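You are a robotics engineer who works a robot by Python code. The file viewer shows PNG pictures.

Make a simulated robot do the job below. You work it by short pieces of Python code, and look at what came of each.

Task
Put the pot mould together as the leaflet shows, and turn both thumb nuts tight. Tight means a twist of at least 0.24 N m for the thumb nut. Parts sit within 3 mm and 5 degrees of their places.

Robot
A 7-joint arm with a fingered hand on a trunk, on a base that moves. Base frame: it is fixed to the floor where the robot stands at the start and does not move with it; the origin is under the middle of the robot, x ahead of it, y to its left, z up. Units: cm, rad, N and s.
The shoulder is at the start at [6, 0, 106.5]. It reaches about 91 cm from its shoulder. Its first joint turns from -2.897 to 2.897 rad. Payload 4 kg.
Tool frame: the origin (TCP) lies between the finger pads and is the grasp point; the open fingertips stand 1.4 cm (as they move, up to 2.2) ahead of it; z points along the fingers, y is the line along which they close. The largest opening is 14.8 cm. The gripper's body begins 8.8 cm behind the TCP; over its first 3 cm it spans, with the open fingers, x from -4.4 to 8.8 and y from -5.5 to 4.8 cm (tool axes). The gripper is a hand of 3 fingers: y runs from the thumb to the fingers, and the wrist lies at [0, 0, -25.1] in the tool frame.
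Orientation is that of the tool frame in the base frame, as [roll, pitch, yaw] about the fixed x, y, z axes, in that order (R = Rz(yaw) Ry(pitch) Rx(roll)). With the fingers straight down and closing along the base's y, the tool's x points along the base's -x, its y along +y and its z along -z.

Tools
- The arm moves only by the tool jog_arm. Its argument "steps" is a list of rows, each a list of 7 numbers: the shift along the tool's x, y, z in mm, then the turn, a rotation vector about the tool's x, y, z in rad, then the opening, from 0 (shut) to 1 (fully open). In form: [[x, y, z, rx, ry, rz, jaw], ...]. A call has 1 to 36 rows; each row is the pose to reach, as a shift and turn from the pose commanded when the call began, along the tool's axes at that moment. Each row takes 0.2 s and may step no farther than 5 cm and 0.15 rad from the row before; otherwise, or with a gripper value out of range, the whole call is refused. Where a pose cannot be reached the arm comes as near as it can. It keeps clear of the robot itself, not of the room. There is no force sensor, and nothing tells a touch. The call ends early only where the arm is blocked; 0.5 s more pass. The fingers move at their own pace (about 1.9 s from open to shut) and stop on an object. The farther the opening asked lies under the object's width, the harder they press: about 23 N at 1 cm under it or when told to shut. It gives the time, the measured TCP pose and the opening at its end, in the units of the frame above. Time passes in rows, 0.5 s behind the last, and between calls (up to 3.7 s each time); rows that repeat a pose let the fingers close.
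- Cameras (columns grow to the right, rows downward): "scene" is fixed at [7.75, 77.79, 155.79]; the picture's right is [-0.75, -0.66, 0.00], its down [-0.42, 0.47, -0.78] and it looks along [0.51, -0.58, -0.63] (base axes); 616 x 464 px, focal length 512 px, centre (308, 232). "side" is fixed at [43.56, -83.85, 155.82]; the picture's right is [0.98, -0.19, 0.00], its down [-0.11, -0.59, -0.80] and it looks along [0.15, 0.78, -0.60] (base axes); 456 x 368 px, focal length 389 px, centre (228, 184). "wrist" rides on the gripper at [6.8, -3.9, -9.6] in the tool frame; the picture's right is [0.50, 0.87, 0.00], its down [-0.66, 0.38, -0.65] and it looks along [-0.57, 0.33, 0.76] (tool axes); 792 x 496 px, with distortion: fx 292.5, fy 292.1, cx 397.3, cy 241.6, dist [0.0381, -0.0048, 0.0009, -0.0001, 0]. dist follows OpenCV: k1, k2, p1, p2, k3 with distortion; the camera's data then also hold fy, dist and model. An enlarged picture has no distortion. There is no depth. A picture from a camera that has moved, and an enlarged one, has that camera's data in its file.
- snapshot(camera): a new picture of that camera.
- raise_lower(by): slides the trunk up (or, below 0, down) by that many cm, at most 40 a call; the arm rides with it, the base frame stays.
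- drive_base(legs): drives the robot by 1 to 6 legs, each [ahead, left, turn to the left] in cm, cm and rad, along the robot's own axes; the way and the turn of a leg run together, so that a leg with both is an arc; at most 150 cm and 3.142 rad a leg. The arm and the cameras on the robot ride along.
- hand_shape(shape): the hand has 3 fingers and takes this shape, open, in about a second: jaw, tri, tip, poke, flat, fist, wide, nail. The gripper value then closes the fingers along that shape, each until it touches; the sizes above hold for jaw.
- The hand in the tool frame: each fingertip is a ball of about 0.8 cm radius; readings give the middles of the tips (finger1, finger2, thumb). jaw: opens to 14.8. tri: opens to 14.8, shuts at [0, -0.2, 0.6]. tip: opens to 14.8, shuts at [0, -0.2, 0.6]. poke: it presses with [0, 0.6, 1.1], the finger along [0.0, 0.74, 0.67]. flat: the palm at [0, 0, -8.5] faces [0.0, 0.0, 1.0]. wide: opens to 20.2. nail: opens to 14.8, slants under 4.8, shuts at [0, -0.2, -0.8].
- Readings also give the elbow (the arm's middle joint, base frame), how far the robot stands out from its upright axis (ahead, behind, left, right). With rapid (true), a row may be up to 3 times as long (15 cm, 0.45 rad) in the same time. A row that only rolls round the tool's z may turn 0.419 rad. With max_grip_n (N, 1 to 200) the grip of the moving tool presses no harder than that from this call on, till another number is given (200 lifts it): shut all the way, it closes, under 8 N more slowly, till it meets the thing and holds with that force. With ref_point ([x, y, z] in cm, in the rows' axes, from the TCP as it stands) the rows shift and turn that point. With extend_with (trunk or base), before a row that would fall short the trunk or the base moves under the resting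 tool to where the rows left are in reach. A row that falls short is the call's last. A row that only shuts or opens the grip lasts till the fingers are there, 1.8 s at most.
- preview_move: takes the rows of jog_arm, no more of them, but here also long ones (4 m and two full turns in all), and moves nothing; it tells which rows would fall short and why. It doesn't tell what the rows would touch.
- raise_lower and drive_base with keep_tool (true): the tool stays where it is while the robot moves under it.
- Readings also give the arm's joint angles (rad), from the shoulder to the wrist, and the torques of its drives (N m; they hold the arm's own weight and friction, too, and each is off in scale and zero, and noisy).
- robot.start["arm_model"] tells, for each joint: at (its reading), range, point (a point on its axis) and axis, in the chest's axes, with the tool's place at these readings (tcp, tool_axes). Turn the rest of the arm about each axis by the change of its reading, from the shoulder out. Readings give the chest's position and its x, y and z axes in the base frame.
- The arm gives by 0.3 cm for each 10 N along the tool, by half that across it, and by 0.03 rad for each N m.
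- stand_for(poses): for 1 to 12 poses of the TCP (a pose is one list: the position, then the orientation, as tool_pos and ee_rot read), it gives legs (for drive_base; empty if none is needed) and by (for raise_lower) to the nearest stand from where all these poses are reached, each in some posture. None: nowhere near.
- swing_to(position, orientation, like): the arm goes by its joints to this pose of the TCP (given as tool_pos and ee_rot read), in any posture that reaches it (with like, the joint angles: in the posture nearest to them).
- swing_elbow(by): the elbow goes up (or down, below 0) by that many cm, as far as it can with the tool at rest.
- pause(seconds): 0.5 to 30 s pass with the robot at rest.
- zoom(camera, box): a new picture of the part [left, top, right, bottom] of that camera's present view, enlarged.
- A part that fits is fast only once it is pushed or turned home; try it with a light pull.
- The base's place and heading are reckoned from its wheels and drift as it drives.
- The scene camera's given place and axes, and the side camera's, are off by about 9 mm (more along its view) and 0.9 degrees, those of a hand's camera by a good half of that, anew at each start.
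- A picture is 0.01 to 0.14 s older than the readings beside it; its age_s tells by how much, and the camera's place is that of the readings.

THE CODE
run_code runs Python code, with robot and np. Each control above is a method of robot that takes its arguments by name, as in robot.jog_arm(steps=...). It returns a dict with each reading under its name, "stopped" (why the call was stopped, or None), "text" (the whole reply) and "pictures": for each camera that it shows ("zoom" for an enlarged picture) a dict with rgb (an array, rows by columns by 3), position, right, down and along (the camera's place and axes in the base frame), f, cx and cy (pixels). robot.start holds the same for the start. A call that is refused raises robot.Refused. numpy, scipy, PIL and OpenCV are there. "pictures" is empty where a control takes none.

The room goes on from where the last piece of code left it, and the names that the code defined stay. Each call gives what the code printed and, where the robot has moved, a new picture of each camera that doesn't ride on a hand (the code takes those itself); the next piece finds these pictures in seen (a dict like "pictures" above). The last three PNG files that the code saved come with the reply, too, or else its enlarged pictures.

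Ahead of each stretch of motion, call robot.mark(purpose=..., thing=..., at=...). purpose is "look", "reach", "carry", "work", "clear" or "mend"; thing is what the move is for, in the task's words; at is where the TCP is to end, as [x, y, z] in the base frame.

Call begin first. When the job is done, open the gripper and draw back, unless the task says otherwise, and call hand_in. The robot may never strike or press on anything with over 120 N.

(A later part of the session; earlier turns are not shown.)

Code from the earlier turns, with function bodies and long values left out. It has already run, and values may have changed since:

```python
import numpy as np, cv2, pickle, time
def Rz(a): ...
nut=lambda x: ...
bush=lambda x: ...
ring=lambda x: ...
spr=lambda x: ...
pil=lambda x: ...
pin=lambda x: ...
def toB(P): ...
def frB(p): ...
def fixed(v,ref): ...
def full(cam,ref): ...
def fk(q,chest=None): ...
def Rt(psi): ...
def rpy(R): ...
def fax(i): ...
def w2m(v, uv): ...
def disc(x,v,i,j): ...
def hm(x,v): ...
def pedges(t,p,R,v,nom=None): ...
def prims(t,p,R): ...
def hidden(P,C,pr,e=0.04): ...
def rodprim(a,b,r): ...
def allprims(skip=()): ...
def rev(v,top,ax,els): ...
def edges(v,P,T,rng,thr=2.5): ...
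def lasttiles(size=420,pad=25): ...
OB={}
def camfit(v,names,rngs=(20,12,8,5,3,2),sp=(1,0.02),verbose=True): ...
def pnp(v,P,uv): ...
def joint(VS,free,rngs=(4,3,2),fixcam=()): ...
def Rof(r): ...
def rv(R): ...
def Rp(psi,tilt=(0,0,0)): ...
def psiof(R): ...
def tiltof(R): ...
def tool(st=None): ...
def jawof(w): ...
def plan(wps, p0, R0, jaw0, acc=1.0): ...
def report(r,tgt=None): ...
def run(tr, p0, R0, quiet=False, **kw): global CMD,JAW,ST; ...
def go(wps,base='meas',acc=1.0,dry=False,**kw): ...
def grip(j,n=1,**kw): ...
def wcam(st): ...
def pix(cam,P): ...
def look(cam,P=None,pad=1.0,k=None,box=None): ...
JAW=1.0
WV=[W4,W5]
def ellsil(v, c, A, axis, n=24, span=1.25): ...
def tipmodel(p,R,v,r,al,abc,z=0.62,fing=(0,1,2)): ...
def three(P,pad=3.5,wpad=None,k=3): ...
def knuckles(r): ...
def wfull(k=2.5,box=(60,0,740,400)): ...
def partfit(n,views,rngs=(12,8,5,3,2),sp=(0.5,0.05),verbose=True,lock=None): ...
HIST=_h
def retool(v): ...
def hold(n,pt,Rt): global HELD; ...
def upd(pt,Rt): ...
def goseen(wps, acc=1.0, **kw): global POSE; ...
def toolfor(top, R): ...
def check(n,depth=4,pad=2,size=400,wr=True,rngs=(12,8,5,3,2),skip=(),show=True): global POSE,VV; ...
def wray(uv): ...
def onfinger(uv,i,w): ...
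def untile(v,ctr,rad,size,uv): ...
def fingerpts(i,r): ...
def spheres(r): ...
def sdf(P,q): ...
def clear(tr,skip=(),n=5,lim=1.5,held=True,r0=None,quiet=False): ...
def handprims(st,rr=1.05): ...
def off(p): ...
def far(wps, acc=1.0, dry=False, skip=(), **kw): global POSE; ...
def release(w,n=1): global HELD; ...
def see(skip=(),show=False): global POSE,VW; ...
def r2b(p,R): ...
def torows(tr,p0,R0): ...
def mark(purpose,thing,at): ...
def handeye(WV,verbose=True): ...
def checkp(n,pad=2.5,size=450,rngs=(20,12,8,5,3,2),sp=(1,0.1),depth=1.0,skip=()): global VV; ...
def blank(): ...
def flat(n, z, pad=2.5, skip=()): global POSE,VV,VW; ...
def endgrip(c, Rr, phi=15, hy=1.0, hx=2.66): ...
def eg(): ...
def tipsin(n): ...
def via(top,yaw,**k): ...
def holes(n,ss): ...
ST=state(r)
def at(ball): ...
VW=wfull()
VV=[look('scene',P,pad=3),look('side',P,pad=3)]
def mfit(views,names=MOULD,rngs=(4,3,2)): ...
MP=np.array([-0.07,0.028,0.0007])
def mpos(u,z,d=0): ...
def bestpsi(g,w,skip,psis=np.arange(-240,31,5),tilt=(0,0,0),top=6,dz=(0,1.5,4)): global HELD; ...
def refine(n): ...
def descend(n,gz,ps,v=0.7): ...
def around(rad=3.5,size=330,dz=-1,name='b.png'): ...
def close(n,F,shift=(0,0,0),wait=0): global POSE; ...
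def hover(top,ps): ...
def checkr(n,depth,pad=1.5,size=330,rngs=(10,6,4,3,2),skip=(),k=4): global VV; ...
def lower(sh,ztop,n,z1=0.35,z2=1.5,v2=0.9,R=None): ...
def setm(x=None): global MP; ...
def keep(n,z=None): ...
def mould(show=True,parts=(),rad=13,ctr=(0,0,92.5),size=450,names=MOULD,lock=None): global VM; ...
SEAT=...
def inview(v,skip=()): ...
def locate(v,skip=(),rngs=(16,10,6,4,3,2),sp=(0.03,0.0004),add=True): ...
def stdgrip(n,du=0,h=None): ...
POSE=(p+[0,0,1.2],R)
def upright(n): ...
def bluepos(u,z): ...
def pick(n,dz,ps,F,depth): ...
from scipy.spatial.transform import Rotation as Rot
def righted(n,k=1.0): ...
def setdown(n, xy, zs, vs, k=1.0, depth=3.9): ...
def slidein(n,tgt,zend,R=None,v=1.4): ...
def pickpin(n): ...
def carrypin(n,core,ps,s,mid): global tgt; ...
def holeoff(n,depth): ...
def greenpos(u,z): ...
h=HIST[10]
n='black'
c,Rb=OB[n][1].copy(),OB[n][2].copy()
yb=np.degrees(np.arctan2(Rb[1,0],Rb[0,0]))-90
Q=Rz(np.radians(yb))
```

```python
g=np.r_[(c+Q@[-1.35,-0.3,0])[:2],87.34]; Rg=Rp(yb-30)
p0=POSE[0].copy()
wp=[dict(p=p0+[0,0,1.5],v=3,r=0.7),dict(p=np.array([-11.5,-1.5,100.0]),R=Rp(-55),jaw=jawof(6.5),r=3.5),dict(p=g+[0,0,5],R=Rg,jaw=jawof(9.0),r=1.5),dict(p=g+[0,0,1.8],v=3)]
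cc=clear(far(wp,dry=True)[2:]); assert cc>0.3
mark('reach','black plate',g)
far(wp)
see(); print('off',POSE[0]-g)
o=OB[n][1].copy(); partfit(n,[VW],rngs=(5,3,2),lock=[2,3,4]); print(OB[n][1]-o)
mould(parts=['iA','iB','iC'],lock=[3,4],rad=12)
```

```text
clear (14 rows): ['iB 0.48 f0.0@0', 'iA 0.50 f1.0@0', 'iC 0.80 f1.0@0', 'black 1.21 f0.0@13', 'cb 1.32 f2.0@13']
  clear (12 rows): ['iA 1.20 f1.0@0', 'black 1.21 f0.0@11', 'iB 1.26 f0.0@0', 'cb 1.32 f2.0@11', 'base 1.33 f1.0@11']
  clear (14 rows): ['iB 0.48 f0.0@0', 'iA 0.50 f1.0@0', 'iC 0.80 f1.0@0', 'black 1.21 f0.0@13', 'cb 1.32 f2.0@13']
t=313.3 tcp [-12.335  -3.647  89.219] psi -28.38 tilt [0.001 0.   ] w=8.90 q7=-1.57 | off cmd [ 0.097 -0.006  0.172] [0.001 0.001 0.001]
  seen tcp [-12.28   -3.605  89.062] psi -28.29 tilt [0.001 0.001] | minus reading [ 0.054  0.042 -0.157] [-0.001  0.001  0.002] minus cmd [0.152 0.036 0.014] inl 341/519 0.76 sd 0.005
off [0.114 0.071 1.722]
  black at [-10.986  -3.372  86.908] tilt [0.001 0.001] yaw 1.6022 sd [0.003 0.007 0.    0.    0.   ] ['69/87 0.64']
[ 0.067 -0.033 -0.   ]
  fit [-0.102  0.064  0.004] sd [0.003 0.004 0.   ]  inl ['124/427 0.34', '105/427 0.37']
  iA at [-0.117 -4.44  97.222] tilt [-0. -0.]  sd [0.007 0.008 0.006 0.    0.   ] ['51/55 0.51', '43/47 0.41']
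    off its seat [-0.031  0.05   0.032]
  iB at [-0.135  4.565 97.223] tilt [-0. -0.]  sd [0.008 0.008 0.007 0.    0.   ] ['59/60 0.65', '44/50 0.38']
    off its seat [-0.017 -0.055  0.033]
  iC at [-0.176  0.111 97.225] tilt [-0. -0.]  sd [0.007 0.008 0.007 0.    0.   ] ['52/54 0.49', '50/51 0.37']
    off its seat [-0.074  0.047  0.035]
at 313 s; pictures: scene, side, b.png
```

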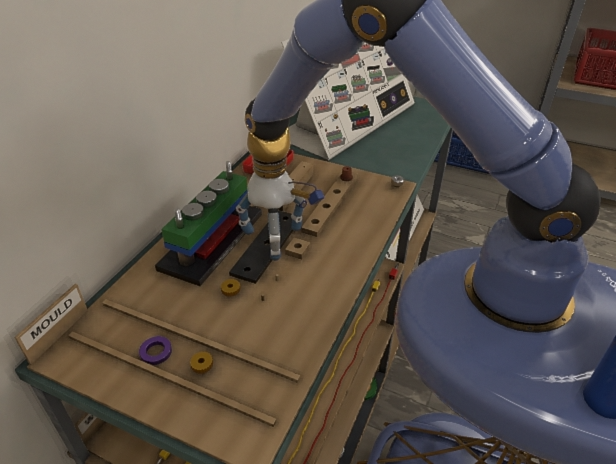

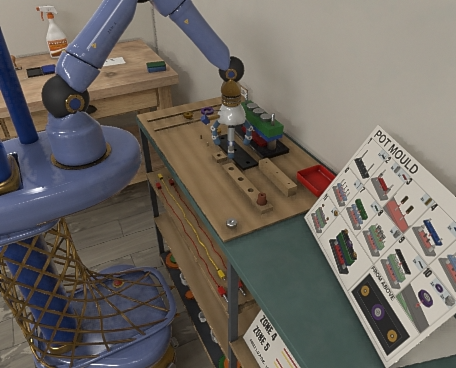

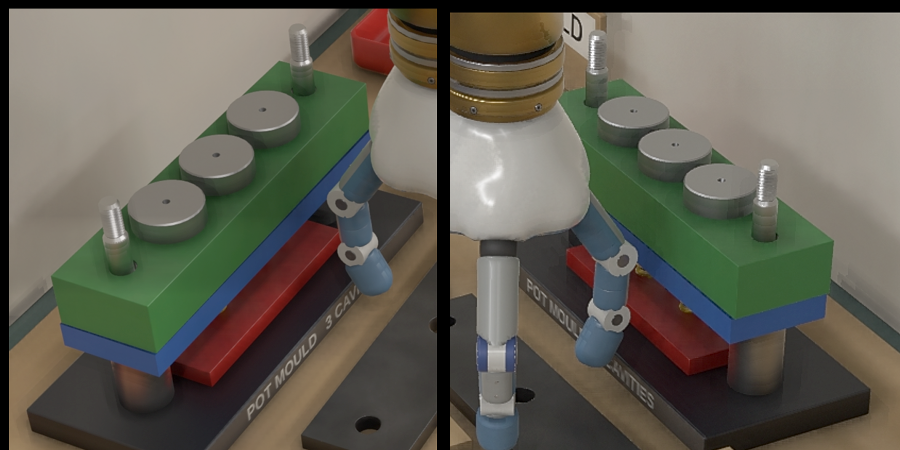

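```python
OB[n][1]=(OB[n][1]+o)/2
g=np.r_[(OB[n][1]+Q@[-1.35,-0.3,0])[:2],87.33]
goseen([dict(p=g+[0,0,1.2],R=Rg,v=0.5,r=0.2),dict(p=g,v=0.6)])
see(); print('miss',POSE[0]-g, ST['fingertips'],ST['joint torques'])
vs=around(rad=7,size=420,dz=0)
```

```text
t=314.6 tcp [-12.511  -3.714  87.462] psi -28.38 tilt [0.001 0.   ] w=8.90 q7=-1.58 | off cmd [-0.002  0.016  0.147] [0.002 0.002 0.003]
  seen tcp [-12.457  -3.711  87.42 ] psi -28.31 tilt [0.    0.001] | minus reading [ 0.054  0.003 -0.042] [-0.001  0.001  0.001] minus cmd [0.052 0.018 0.105] inl 291/443 0.68 sd 0.004
miss [-0.096 -0.019  0.09 ] [[4.52, 2.61, 0.61], [-4.55, 2.63, 0.6], [0.02, -5.28, 0.6]] [0.02, -11.16, -3.64, -3.74, 0.09, -0.03, -0.04]
at 315 s; pictures: scene, side, b.png
```

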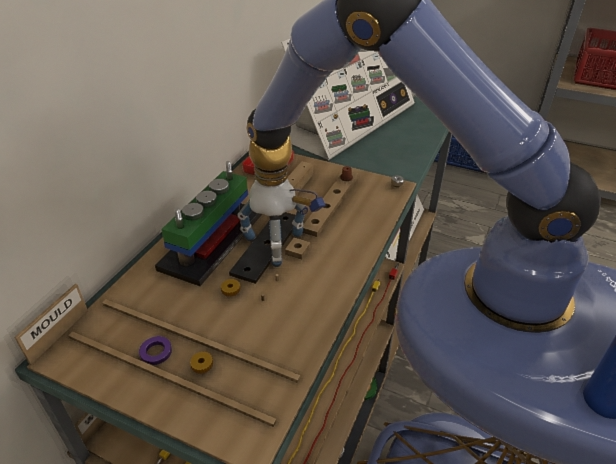

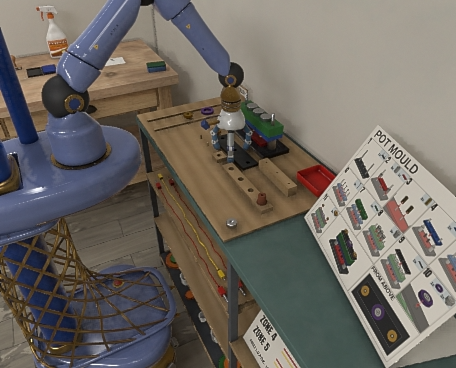

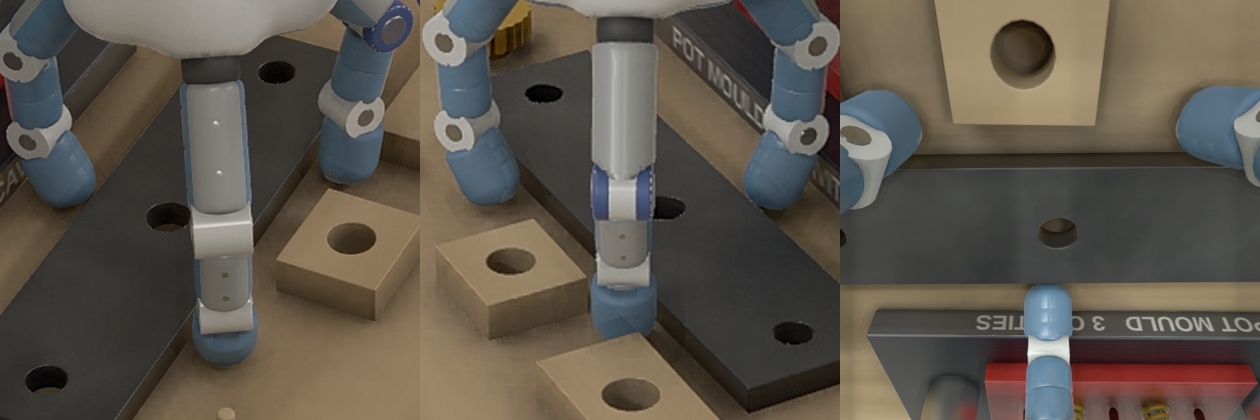

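```python
p0,R0=POSE[0].copy(),POSE[1].copy()
q=p0+[0.05,0,-0.12]
piv=q+Q@[4.7,0,-0.62]
def pressed(dz,th,dx):
    T=Rot.from_rotvec(Q@[0,-th,0]).as_matrix(); return piv+T@(q-piv)+Q@[dx,0,-dz],T@R0
tr=[(q,R0,JAW),(q,R0,0.0)]
for dz,th,dx in [(0.02,0.008,0.15),(0.05,0.016,0.3),(0.1,0.024,0.42),(0.2,0.03,0.42),(0.35,0.03,0.42),(0.5,0.03,0.42),(0.65,0.03,0.42),(0.7,0.03,0.42),(0.7,0.03,0.42)]:
    tr.append(pressed(dz,th,dx)+(0.0,))
mark('work','black plate',tr[-1][0])
run(tr,p0,R0,max_grip_n=12); POSE=tr[-1][:2]; PC=POSE
print(ST['fingertips'],ST['joint torques'])
see(skip=[n]); OB[n][1]=OB[n][1]+[0.45,0,0]; checkp(n,depth=1.0); partfit(n,VV[:2],rngs=(3,2)); hold(n,*POSE); tipsin(n)
```

```text
t=317.7 tcp [-12.36   -3.924  87.22 ] psi -28.67 tilt [-0.006 -0.027] w=6.46 q7=-1.59 | off cmd [-0.307 -0.202  0.864] [-0.006  0.004 -0.002]
[[2.8, 1.08, 0.35], [-4.14, 2.45, 0.63], [-0.02, -3.63, 0.37]] [-1.53, -7.49, -0.68, -3.49, 0.93, -0.8, -0.04]
  seen tcp [-12.218  -3.877  87.152] psi -28.62 tilt [-0.006 -0.026] | minus reading [ 0.142  0.047 -0.069] [0.    0.002 0.001] minus cmd [-0.165 -0.155  0.796] inl 271/393 0.54 sd 0.004
  seen tcp [-12.218  -3.878  87.151] psi -28.62 tilt [-0.006 -0.026] | minus reading [ 0.142  0.046 -0.069] [0.    0.002 0.001] minus cmd [-0.165 -0.156  0.795] inl 265/391 0.58 sd 0.004
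  black at [-10.79   -3.461  86.908] tilt [-0.     0.003] yaw 1.6022 sd [0.004 0.004 0.004 0.001 0.002] ['113/122 0.35', '131/134 0.27', '12/49 1.80']
  black at [-10.8    -3.457  86.903] tilt [-0.     0.005] yaw 1.6017 sd [0.004 0.006 0.004 0.001 0.002] ['118/122 0.32', '130/134 0.18']
  in hand [-1.036  1.046  0.282] tilt [-0.03  0.01]
  tips in part [[1.97, 3.29, -0.18], [-0.36, -3.4, -0.24], [-3.52, 3.24, -0.16]]
at 318 s; pictures: scene, side, b.png
```

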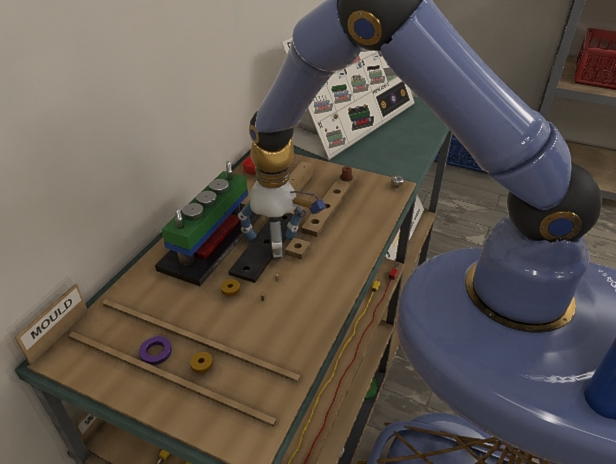

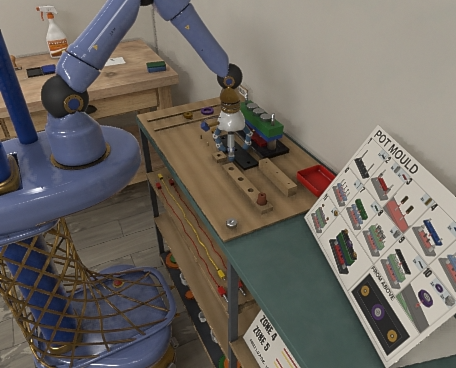

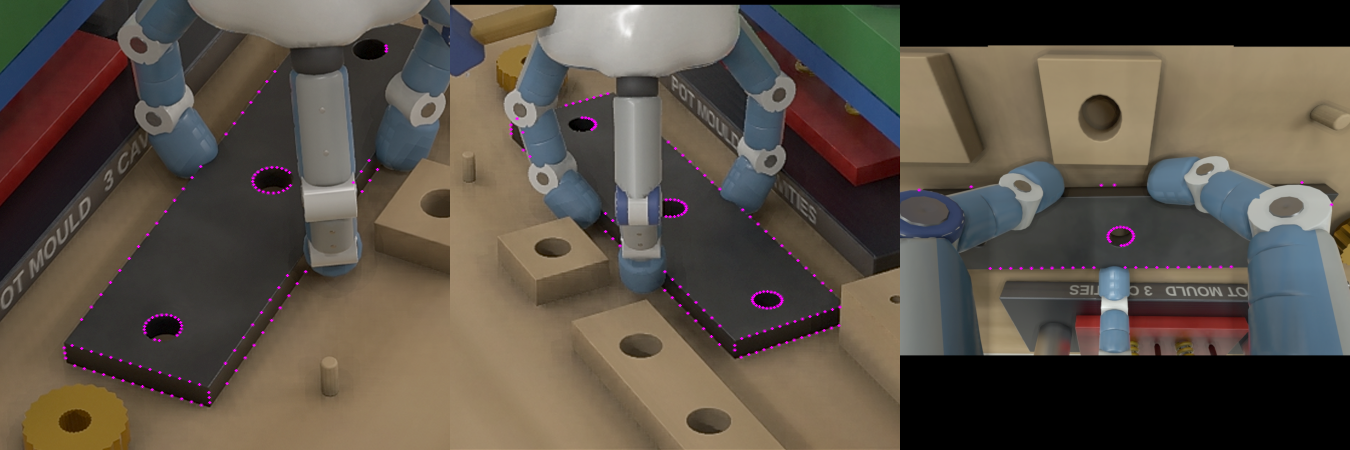

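```python
pa,Ra=POSE[0].copy(),POSE[1].copy(); c0=OB[n][1].copy()
T=np.array([-17.19,-6.3,0])-c0*[1,1,0]
tr=[]
for dz,f in [(0.6,0),(1.85,0),(2.05,0.15),(2.05,0.5),(2.0,0.84),(1.85,1.0),(1.72,1.0)]:
    Rr=Rz(-0.025*f); top=c0+T*f+[0,0,dz]; tr.append((top+Rr@(pa-c0),Rr@Ra,0.0))
mark('carry','black plate',tr[-1][0])
run(tr,PC[0],PC[1]); POSE=tr[-1][:2]; upd(*POSE)
print(ST['fingertips'],ST['joint torques'])
see(); checkp(n,depth=1.0); partfit(n,VV[:2],rngs=(3,2)); hold(n,*POSE); tipsin(n)
```

```text
t=319.5 tcp [-18.751  -6.717  88.879] psi -30.04 tilt [-0.006 -0.026] w=5.87 q7=-1.69 | off cmd [-0.064 -0.044  0.128] [0.001 0.002 0.005]
[[2.32, 1.09, 0.36], [-4.41, 2.62, 0.67], [-0.07, -3.09, 0.45]] [-0.83, -10.06, -3.92, -4.19, -0.01, 0.02, 0.01]
  seen tcp [-18.658  -6.751  88.862] psi -30.10 tilt [-0.006 -0.026] | minus reading [ 0.093 -0.034 -0.017] [ 0.     0.    -0.001] minus cmd [ 0.03  -0.078  0.111] inl 196/259 0.63 sd 0.011
  seen tcp [-18.657  -6.751  88.863] psi -30.10 tilt [-0.006 -0.026] | minus reading [ 0.094 -0.034 -0.017] [ 0.     0.    -0.001] minus cmd [ 0.03  -0.078  0.111] inl 193/256 0.64 sd 0.011
  black at [-16.877  -6.431  88.45 ] tilt [-0.002  0.032] yaw 1.5786 sd [0.004 0.004 0.004 0.001 0.002] ['110/124 0.50', '144/146 0.27', '42/66 0.88']
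  in hand [-1.369  1.166  0.457] tilt [-0.052  0.026]
  black at [-16.885  -6.42   88.442] tilt [-0.001  0.038] yaw 1.5787 sd [0.004 0.006 0.004 0.001 0.002] ['112/123 0.31', '144/147 0.21']
  in hand [-1.357  1.171  0.464] tilt [-0.057  0.028]
  tips in part [[1.8, 3.21, -0.11], [-0.3, -3.37, 0.01], [-3.02, 3.27, -0.18]]
at 320 s; pictures: scene, side, b.png
```

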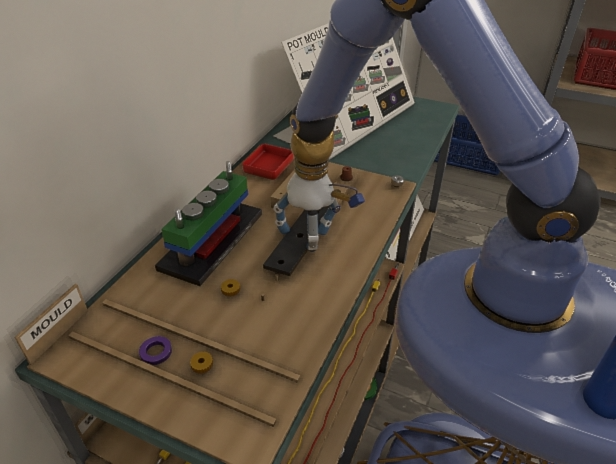

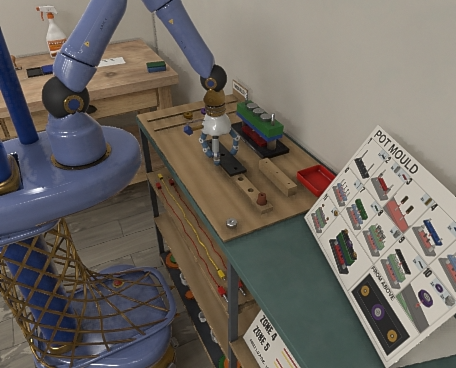

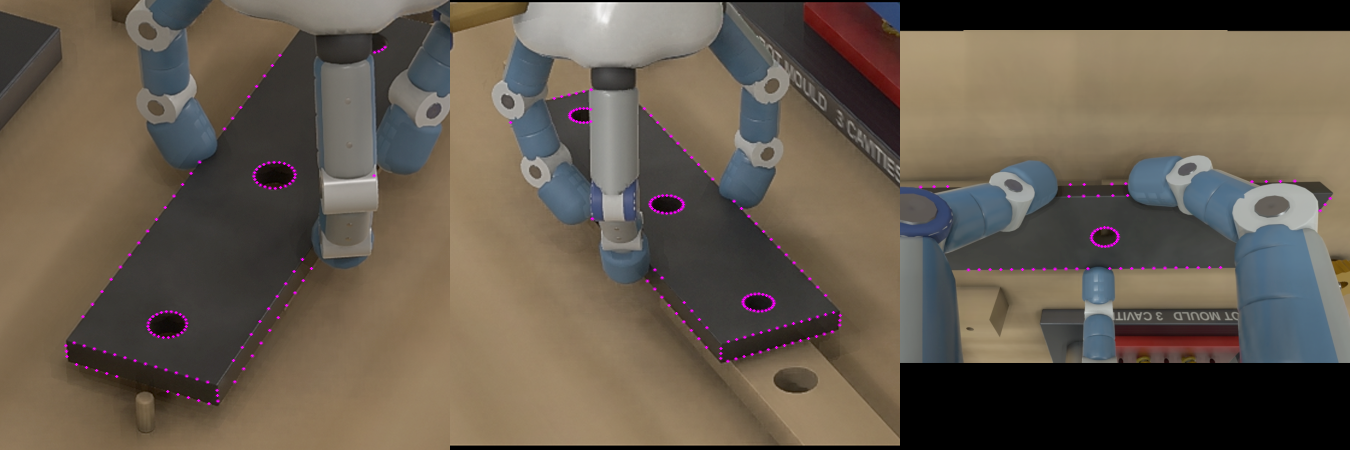

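```python
p0,R0=POSE[0].copy(),POSE[1].copy()
HELD=None
run([(p0+[0,0,-0.2],R0,0.0),(p0+[0,0,-0.2],R0,jawof(9.0))],p0,R0); POSE=(p0+[0,0,-0.2],R0)
print(ST['fingertips'])
OB[n][1][2]=88.28; OB[n][2]=Rz(1.5787)
see(skip=[n]); checkp(n,depth=1.0); partfit(n,VV[:2],rngs=(3,2))
```

```text
t=321.4 tcp [-18.757  -6.663  88.647] psi -30.04 tilt [-0.006 -0.029] w=9.22 q7=-1.70 | off cmd [-0.07   0.01   0.096] [0.001 0.    0.005]
[[4.52, 2.62, 0.59], [-5.12, 2.91, 0.57], [-0.01, -5.22, 0.62]]
  seen tcp [-18.982  -6.609  88.728] psi -30.02 tilt [-0.006 -0.029] | minus reading [-0.225  0.055  0.081] [-0.    -0.001  0.   ] minus cmd [-0.296  0.065  0.177] inl 159/191 0.51 sd 0.012
  seen tcp [-18.982  -6.611  88.728] psi -30.03 tilt [-0.006 -0.029] | minus reading [-0.226  0.053  0.081] [-0.    -0.001  0.   ] minus cmd [-0.296  0.063  0.177] inl 165/200 0.51 sd 0.012
  black at [-16.878  -6.385  88.312] tilt [0.    0.017] yaw 1.5821 sd [0.004 0.005 0.004 0.001 0.002] ['123/139 0.43', '152/160 0.27', '10/52 1.31']
  black at [-16.884  -6.39   88.322] tilt [-0.001  0.007] yaw 1.5824 sd [0.004 0.006 0.004 0.001 0.002] ['123/139 0.34', '156/159 0.20']
at 321 s; pictures: scene, side, b.png
```

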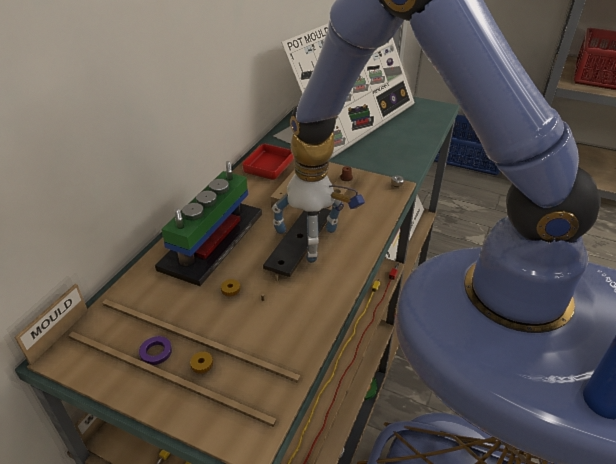

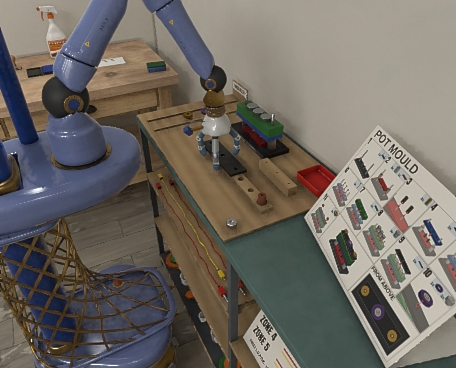

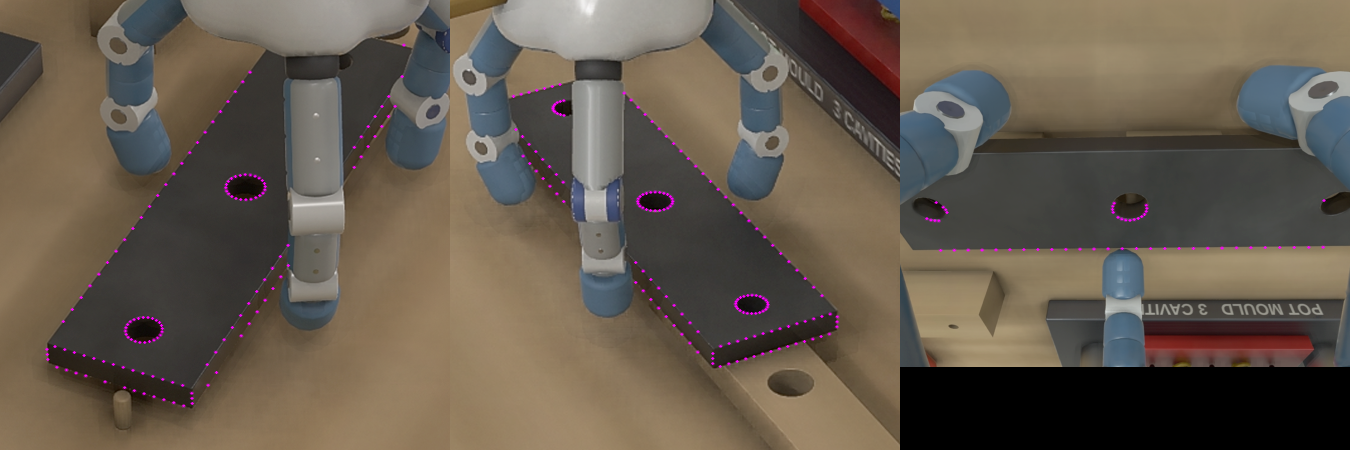

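```python
POSE=(np.array([-18.67,-6.69,88.68]),POSE[1])
try: WV.pop(); WV.pop()
except Exception as e: print(e)
g=np.array([-16.884-1.42,-6.39+0.2,88.17]); Rg=Rot.from_rotvec([0,-0.008,0]).as_matrix()@Rp(-29.4)
mark('reach','black plate',g)
p0,R0=POSE
tr=plan([dict(p=g,R=Rg,v=0.4)],p0,R0,JAW,1.0)
run(tr+[(g,Rg,0.0)]*6,p0,R0,max_grip_n=12); POSE=(g,Rg)
print(ST['fingertips'])
see(skip=[n,'wb','cb']); checkp(n,depth=1.0,skip=['wb','cb']); partfit(n,VV[:2],rngs=(3,2)); hold(n,*POSE); tipsin(n)
```

```text
t=324.9 tcp [-18.523  -6.309  88.031] psi -29.76 tilt [-0.   -0.01] w=5.78 q7=-1.69 | off cmd [-0.204 -0.134 -0.009] [ 0.001 -0.003 -0.001]
[[2.34, 0.69, 0.33], [-4.44, 2.5, 0.62], [0.0, -3.15, 0.4]]
  seen tcp [-18.38   -6.267  88.099] psi -29.75 tilt [-0.   -0.01] | minus reading [0.143 0.042 0.068] [-0. -0.  0.] minus cmd [-0.061 -0.092  0.059] inl 149/206 0.48 sd 0.011
  seen tcp [-18.381  -6.267  88.1  ] psi -29.75 tilt [-0.    -0.011] | minus reading [0.142 0.043 0.069] [-0. -0.  0.] minus cmd [-0.062 -0.091  0.06 ] inl 150/204 0.38 sd 0.011
  black at [-16.633  -6.516  88.332] tilt [-0.002  0.01 ] yaw 1.5910 sd [0.004 0.004 0.004 0.    0.002] ['107/121 0.43', '147/147 0.28', '22/57 1.27']
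  black at [-16.637  -6.503  88.325] tilt [-0.001  0.016] yaw 1.5913 sd [0.004 0.006 0.004 0.001 0.002] ['106/121 0.25', '147/149 0.18']
  in hand [-1.633  0.661 -0.206] tilt [-0.023  0.014]
  tips in part [[2.07, 3.38, -0.63], [0.14, -3.37, -0.74], [-2.43, 3.34, -0.7]]
at 325 s; pictures: scene, side, b.png
```

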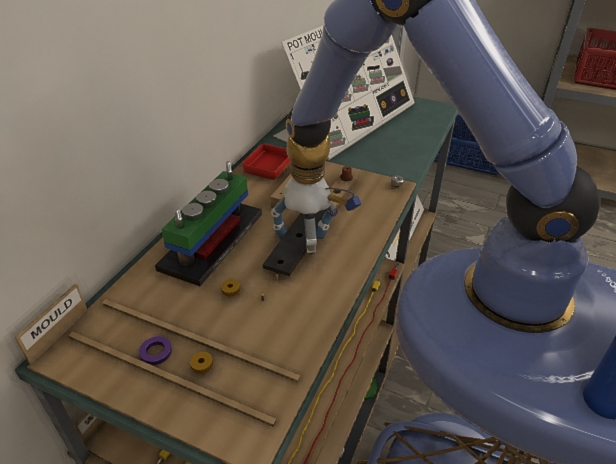

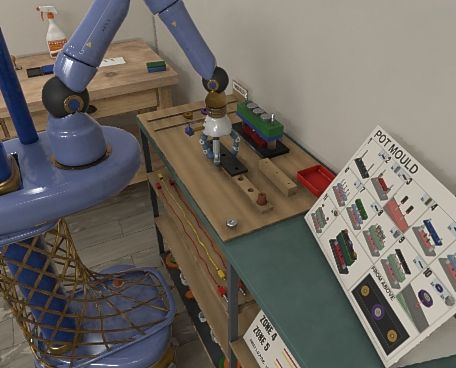

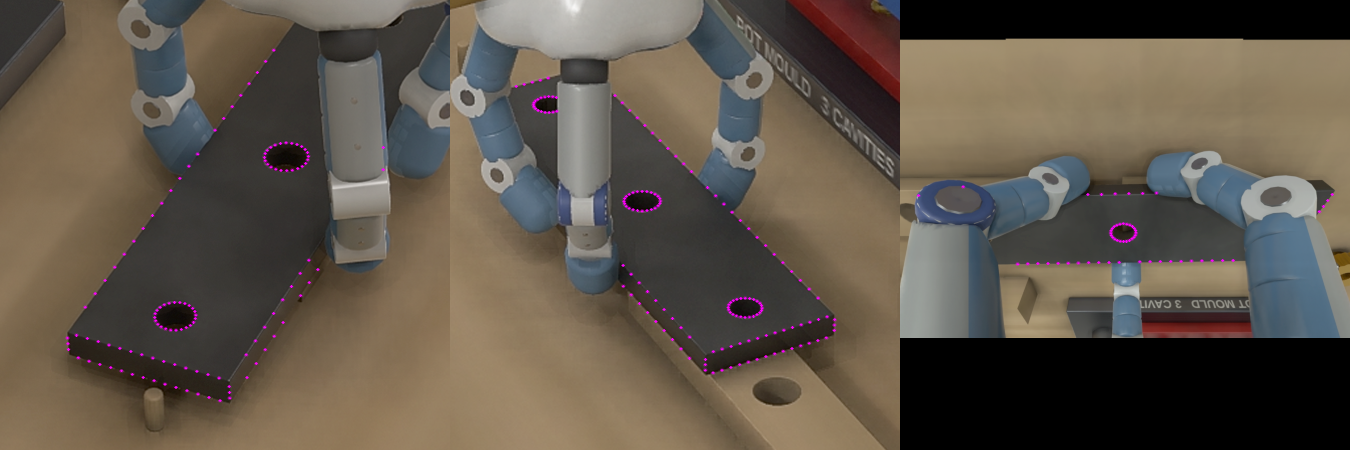

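```python
yw=90+np.degrees(MP[2]); c0=OB[n][1].copy()
wp=[via(c0+[-0.1,0,1.5],91,v=1.2,r=0.5),via(c0+[0.5,0,6],91,r=3),via([-9,-2,102.8],yw,r=3.5),via(mpos(0,102.5),yw,r=0.6),via(mpos(0,101.6),yw,v=1.2)]
cc=clear(far(wp,acc=0.8,dry=True)[3:]); assert cc>0.4
mark('carry','black plate',via(mpos(0,98.22),yw)['p'])
far(wp,acc=0.8)
print(ST['fingertips'])
see(); checkp(n,depth=1.0); partfit(n,VV[:2],rngs=(3,2)); hold(n,*POSE); tipsin(n); holeoff(n,1)
```

```text
clear (14 rows): ['wb 0.23 f0.0@0', 'PR 0.62 held@13', 'PL 0.62 held@13', 'cb 0.70 held@0', 'peg1 0.73 held@0']
  clear (11 rows): ['PR 0.62 held@10', 'PL 0.62 held@10']
  clear (14 rows): ['wb 0.23 f0.0@0', 'PR 0.62 held@13', 'PL 0.62 held@13', 'cb 0.70 held@0', 'peg1 0.73 held@0']
t=328.2 tcp [ -1.851   0.292 101.268] psi -30.79 tilt [ 0.002 -0.029] w=5.77 q7=-1.29 | off cmd [ 0.014 -0.066  0.035] [ 0.002 -0.002  0.   ]
[[2.12, 0.65, 0.24], [-4.61, 2.45, 0.6], [-0.02, -3.03, 0.39]]
  seen tcp [ -1.833   0.274 101.279] psi -30.69 tilt [ 0.001 -0.029] | minus reading [ 0.018 -0.018  0.011] [-0.002 -0.     0.002] minus cmd [ 0.032 -0.085  0.045] inl 306/353 0.37 sd 0.009
  seen tcp [ -1.833   0.273 101.279] psi -30.69 tilt [ 0.001 -0.029] | minus reading [ 0.018 -0.019  0.011] [-0.001 -0.     0.002] minus cmd [ 0.032 -0.086  0.046] inl 301/348 0.38 sd 0.009
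  black at [  0.09   -0.189 101.462] tilt [0.032 0.004] yaw 1.5566 sd [0.003 0.003 0.003 0.    0.001] ['118/137 0.39', '136/138 0.25', '50/66 0.24']
  in hand [-1.894  0.587 -0.127] tilt [-0.045 -0.009]
  black at [  0.096  -0.187 101.465] tilt [0.032 0.007] yaw 1.5562 sd [0.005 0.005 0.004 0.    0.002] ['121/136 0.32', '135/137 0.23']
  in hand [-1.897  0.592 -0.129] tilt [-0.047 -0.008]
  tips in part [[2.03, 3.44, -0.56], [0.24, -3.3, -0.61], [-2.23, 3.41, -0.58]]
    PR [ 0.035 -0.216  0.191]
    PL [ 0.347 -0.222  0.74 ]
at 328 s; pictures: scene, side, b.png
```

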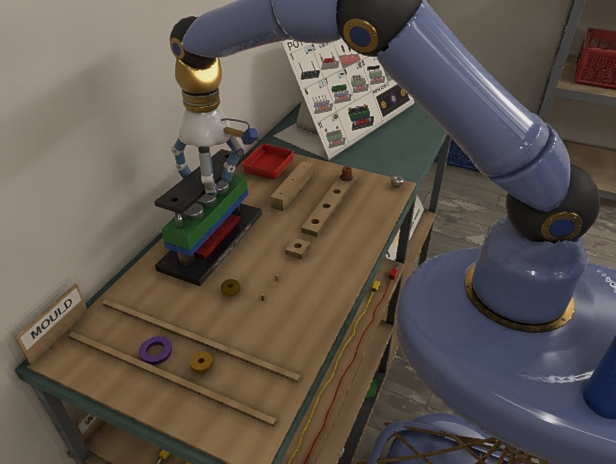

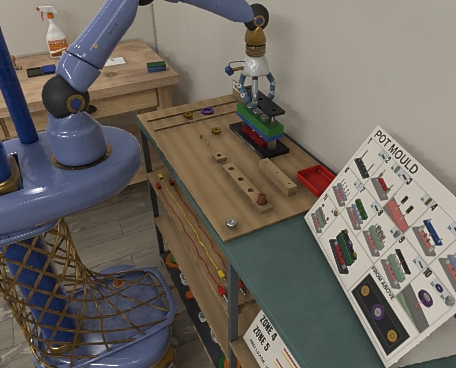

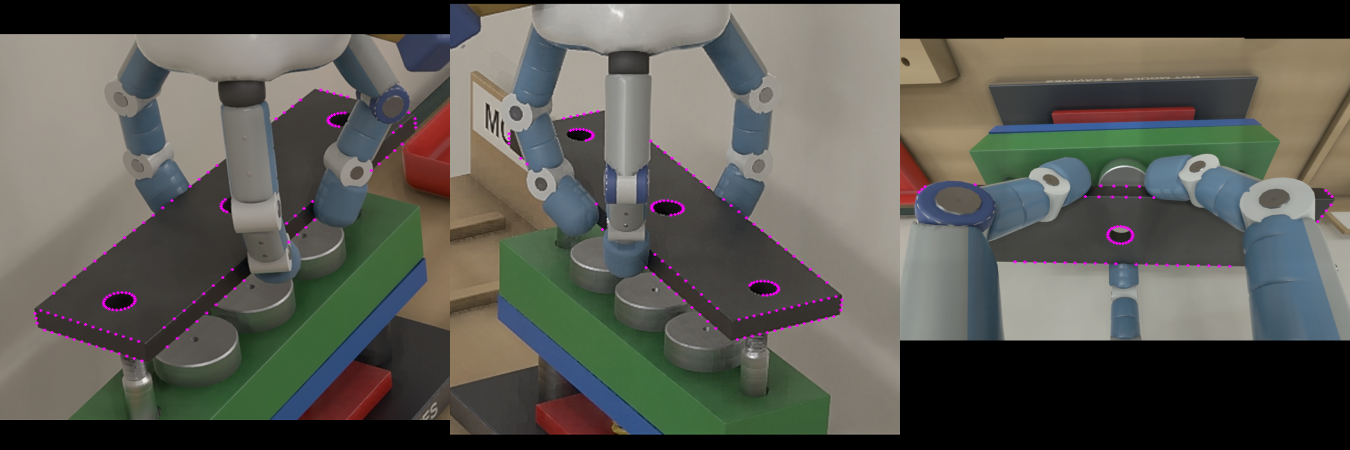

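```python
goseen([via(mpos(0,101.3),yw,v=0.25)])
print(ST['fingertips'])
see(); checkp(n,depth=1.0); partfit(n,VV[:2],rngs=(3,2)); hold(n,*POSE); tipsin(n); holeoff(n,1)
```

```text
t=329.1 tcp [ -2.048   0.451 101.077] psi -29.47 tilt [-0.03  -0.036] w=5.74 q7=-1.29 | off cmd [ 0.022 -0.117  0.036] [ 0.001 -0.001  0.004]
[[2.12, 0.59, 0.25], [-4.55, 2.4, 0.6], [-0.02, -3.03, 0.39]]
  seen tcp [ -2.023   0.514 101.123] psi -29.46 tilt [-0.03  -0.037] | minus reading [0.024 0.063 0.047] [ 0.    -0.001  0.   ] minus cmd [ 0.047 -0.054  0.083] inl 300/341 0.34 sd 0.008
  seen tcp [ -2.023   0.515 101.123] psi -29.46 tilt [-0.03  -0.037] | minus reading [0.024 0.064 0.046] [ 0.    -0.001  0.   ] minus cmd [ 0.047 -0.053  0.083] inl 302/346 0.34 sd 0.008
  black at [ -0.139   0.101 101.339] tilt [ 0.007 -0.003] yaw 1.6045 sd [0.004 0.004 0.003 0.    0.001] ['118/130 0.46', '140/143 0.25', '41/64 0.61']
  in hand [-1.852  0.565 -0.133] tilt [-0.048 -0.016]
  black at [ -0.138   0.104 101.342] tilt [ 0.008 -0.002] yaw 1.6041 sd [0.005 0.006 0.004 0.    0.002] ['114/128 0.40', '141/143 0.24']
  in hand [-1.852  0.568 -0.137] tilt [-0.049 -0.015]
  tips in part [[2.07, 3.36, -0.58], [0.13, -3.28, -0.63], [-2.14, 3.42, -0.56]]
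    PR [0.222 0.05  0.276]
    PL [-0.291  0.044  0.408]
at 329 s; pictures: scene, side, b.png
```

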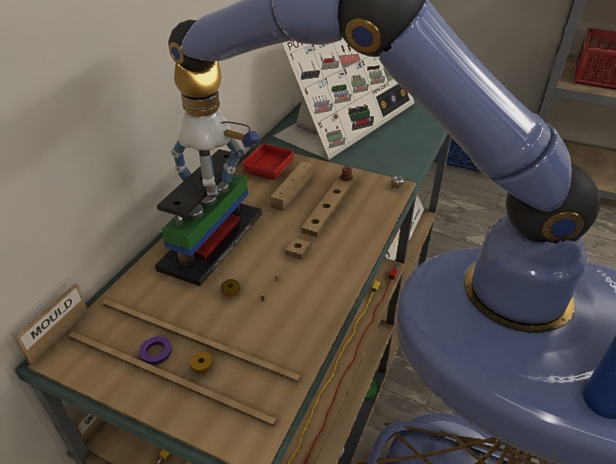

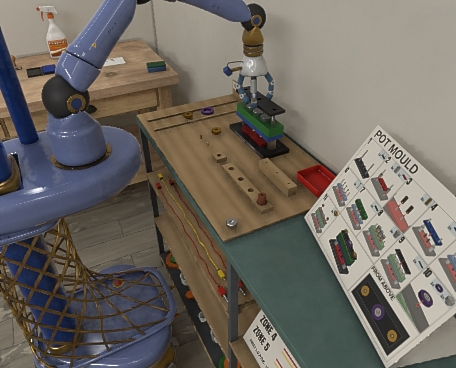

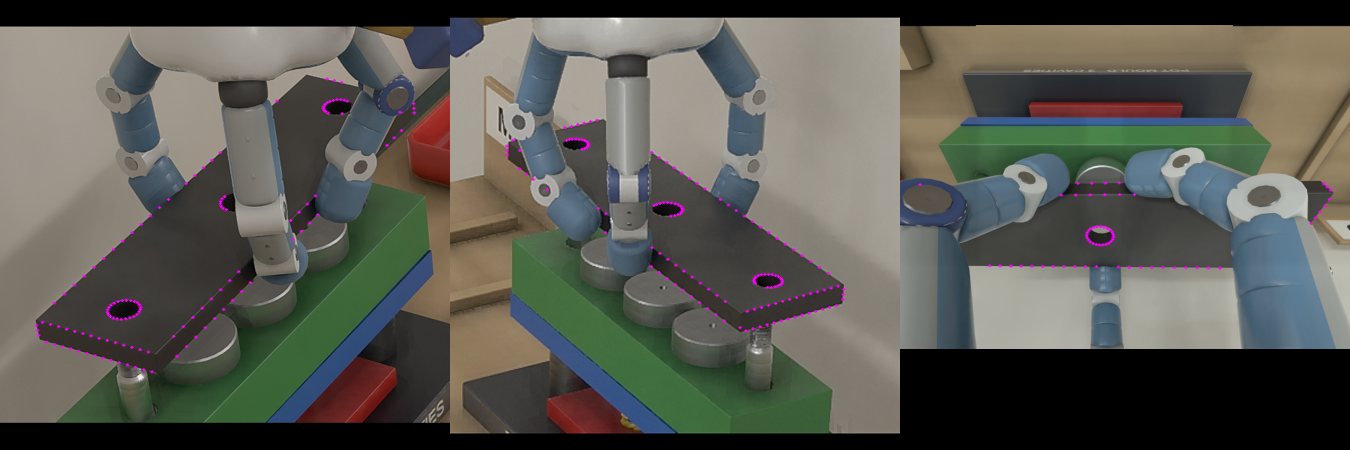

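```python
y2=yw+0.25
goseen([via(mpos(0,101.2),y2,v=0.15,r=0.02),via(mpos(0,100.2),y2,v=0.35)])
print(ST['fingertips'],ST['joint torques'])
see(); checkp(n,depth=1.0); partfit(n,VV[:2],rngs=(3,2)); hold(n,*POSE); tipsin(n); holeoff(n,1)
```

```text
t=330.4 tcp [ -2.027   0.602 100.027] psi -31.07 tilt [-0.041 -0.029] w=5.75 q7=-1.27 | off cmd [-0.002  0.029  0.128] [-0.001  0.004  0.001]
[[2.12, 0.59, 0.25], [-4.62, 2.43, 0.65], [-0.02, -3.03, 0.39]] [-0.46, -14.07, -5.32, -5.66, -0.1, -0.11, -0.04]
  seen tcp [-2.011  0.544 99.997] psi -30.99 tilt [-0.042 -0.03 ] | minus reading [ 0.016 -0.058 -0.03 ] [-0.001 -0.001  0.001] minus cmd [ 0.014 -0.029  0.098] inl 279/321 0.41 sd 0.009
  seen tcp [-2.011  0.544 99.996] psi -30.99 tilt [-0.042 -0.03 ] | minus reading [ 0.016 -0.058 -0.03 ] [-0.001 -0.001  0.001] minus cmd [ 0.014 -0.029  0.098] inl 279/321 0.41 sd 0.009
  black at [ -0.109   0.032 100.202] tilt [0.003 0.005] yaw 1.5593 sd [0.004 0.003 0.003 0.    0.001] ['109/128 0.45', '139/144 0.19', '50/66 0.28']
  in hand [-1.902  0.537 -0.127] tilt [-0.053 -0.021]
  black at [ -0.111   0.032 100.203] tilt [0.003 0.006] yaw 1.5592 sd [0.005 0.006 0.004 0.001 0.002] ['108/128 0.45', '139/143 0.18']
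  in hand [-1.901  0.537 -0.129] tilt [-0.054 -0.021]
  tips in part [[2.06, 3.42, -0.59], [0.23, -3.33, -0.67], [-2.15, 3.41, -0.55]]
    PR [-0.145 -0.031 -0.823]
    PL [ 0.115 -0.028 -0.77 ]
at 330 s; pictures: scene, side, b.png
```

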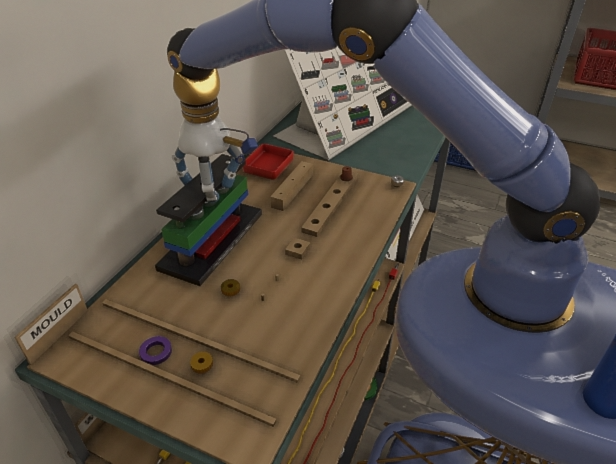

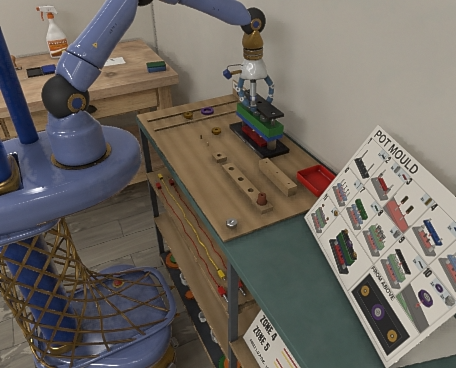

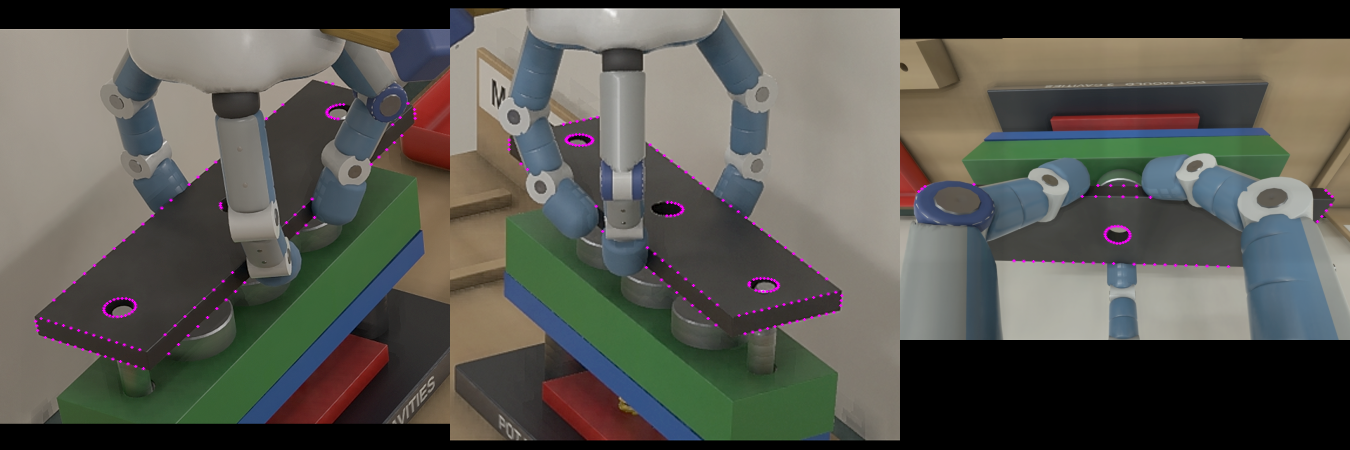

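```python
y2=yw-0.3
goseen([via(mpos(0,99.4),y2,v=0.4,r=0.1),via(mpos(0,98.17),y2,v=0.4)])
print(ST['fingertips'],ST['joint torques'])
see(); checkp(n,depth=1.0); partfit(n,VV[:2],rngs=(3,2)); hold(n,*POSE); tipsin(n); holeoff(n,1)
```

```text
t=332.2 tcp [-2.071  0.634 97.846] psi -30.38 tilt [-0.044 -0.041] w=5.74 q7=-1.29 | off cmd [-0.057  0.042 -0.007] [-0.002 -0.002  0.003]
[[2.08, 0.58, 0.3], [-4.62, 2.43, 0.65], [-0.02, -3.03, 0.39]] [-0.42, -13.94, -5.11, -5.86, 0.04, -0.2, -0.02]
  seen tcp [-2.01   0.577 98.   ] psi -30.35 tilt [-0.045 -0.042] | minus reading [ 0.061 -0.057  0.154] [-0.001 -0.001  0.001] minus cmd [ 0.004 -0.015  0.147] inl 247/296 0.29 sd 0.01
  seen tcp [-2.01   0.577 98.   ] psi -30.35 tilt [-0.045 -0.042] | minus reading [ 0.061 -0.057  0.155] [-0.001 -0.001  0.001] minus cmd [ 0.004 -0.015  0.148] inl 248/300 0.29 sd 0.01
  black at [-0.074  0.119 98.207] tilt [-0.    -0.008] yaw 1.5711 sd [0.004 0.003 0.003 0.    0.001] ['97/112 0.42', '119/131 0.25', '54/66 0.43']
  in hand [-1.912  0.581 -0.104] tilt [-0.053 -0.021]
  black at [-0.06   0.118 98.206] tilt [-0.    -0.006] yaw 1.5715 sd [0.005 0.006 0.004 0.001 0.002] ['100/112 0.40', '121/130 0.28']
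  in hand [-1.924  0.587 -0.102] tilt [-0.053 -0.021]
  tips in part [[2.0, 3.44, -0.62], [0.19, -3.28, -0.64], [-2.18, 3.46, -0.52]]
    PR [ 0.024  0.051 -2.793]
    PL [ 0.073  0.055 -2.795]
at 332 s; pictures: scene, side, b.png
```

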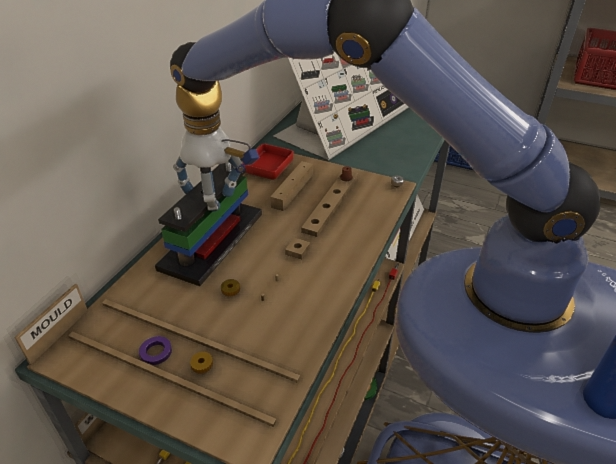

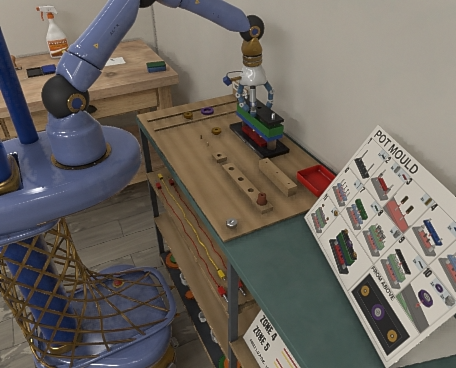

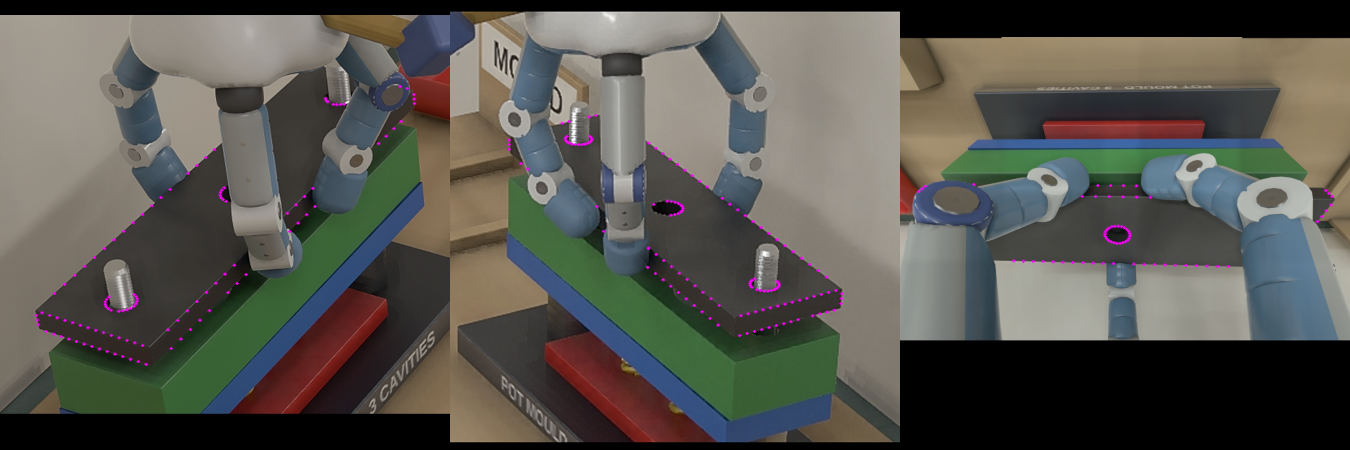

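```python
p0=POSE[0].copy()
mark('clear','black plate',p0+[0,0,2.5])
release(9.0)
SEAT['black']=(0,98.21); keep('black',98.21); setm()
n='bush'; g=OB[n][1]+[0,0,0.15]
bestpsi(g,4.2,[n],psis=np.arange(-120,1,10))
wp=[dict(p=p0+[0,0,2.3],v=3,r=0.8),dict(p=np.array([-10,-3,101.5]),R=Rp(-35),jaw=jawof(7),r=4),dict(p=g+[0,0,5],R=Rp(-60),jaw=jawof(4.2),r=2),dict(p=g+[0,0,2.1],v=4)]
c=clear(far(wp,dry=True)[2:]); assert c>0.5
mark('reach','sprue bush',g)
far(wp)
see(); refine(n)
mould(parts=['black'],rad=12)
```

```text
t=334.4 tcp [-2.059  0.641 97.826] psi -30.50 tilt [-0.045 -0.042] w=9.10 q7=-1.29 | off cmd [-0.045  0.05  -0.027] [-0.002 -0.003  0.001]
   tips [[4.71, 2.65, 0.6], [-4.74, 2.74, 0.6], [0.01, -5.31, 0.6]]
-120:0.85 -110:0.85 -100:0.85 -90:0.85 -80:0.85 -70:0.85 -60:0.85 -50:0.85 -40:0.85 -30:0.85 -20:0.85 -10:0.85 0:0.85
  clear (19 rows): ['black -0.26 f1.0@0', 'iC 1.20 f1.0@0', 'bush 1.45 f2.0@18']
  clear (17 rows): ['black 1.18 f1.0@0', 'bush 1.45 f2.0@16']
  clear (19 rows): ['black -0.26 f1.0@0', 'iC 1.20 f1.0@0', 'bush 1.45 f2.0@18']
t=338.7 tcp [-28.517 -35.072  90.329] psi -59.95 tilt [ 0.003 -0.004] w=4.21 q7=-1.91 | off cmd [0.009 0.014 0.212] [ 0.003 -0.003  0.002]
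  seen tcp [-28.52  -35.076  90.223] psi -59.96 tilt [ 0.003 -0.004] | minus reading [-0.002 -0.003 -0.105] [-0.  0. -0.] minus cmd [0.006 0.01  0.107] inl 106/111 0.26 sd 0.012
  bush by hand camera [-0.002 -0.003  0.   ] [0.003 0.003] 72
  fit [-0.065  0.069  0.002] sd [0.003 0.004 0.   ]  inl ['118/427 0.40', '81/427 0.34']
  black at [-0.106  0.125 98.214] tilt [ 0.001 -0.001] yaw 1.5784 sd [0.004 0.005 0.004 0.    0.001] ['170/183 0.34', '161/170 0.21']
    off its seat [-0.041  0.056  0.004]
at 339 s; pictures: scene, side, b.png
```

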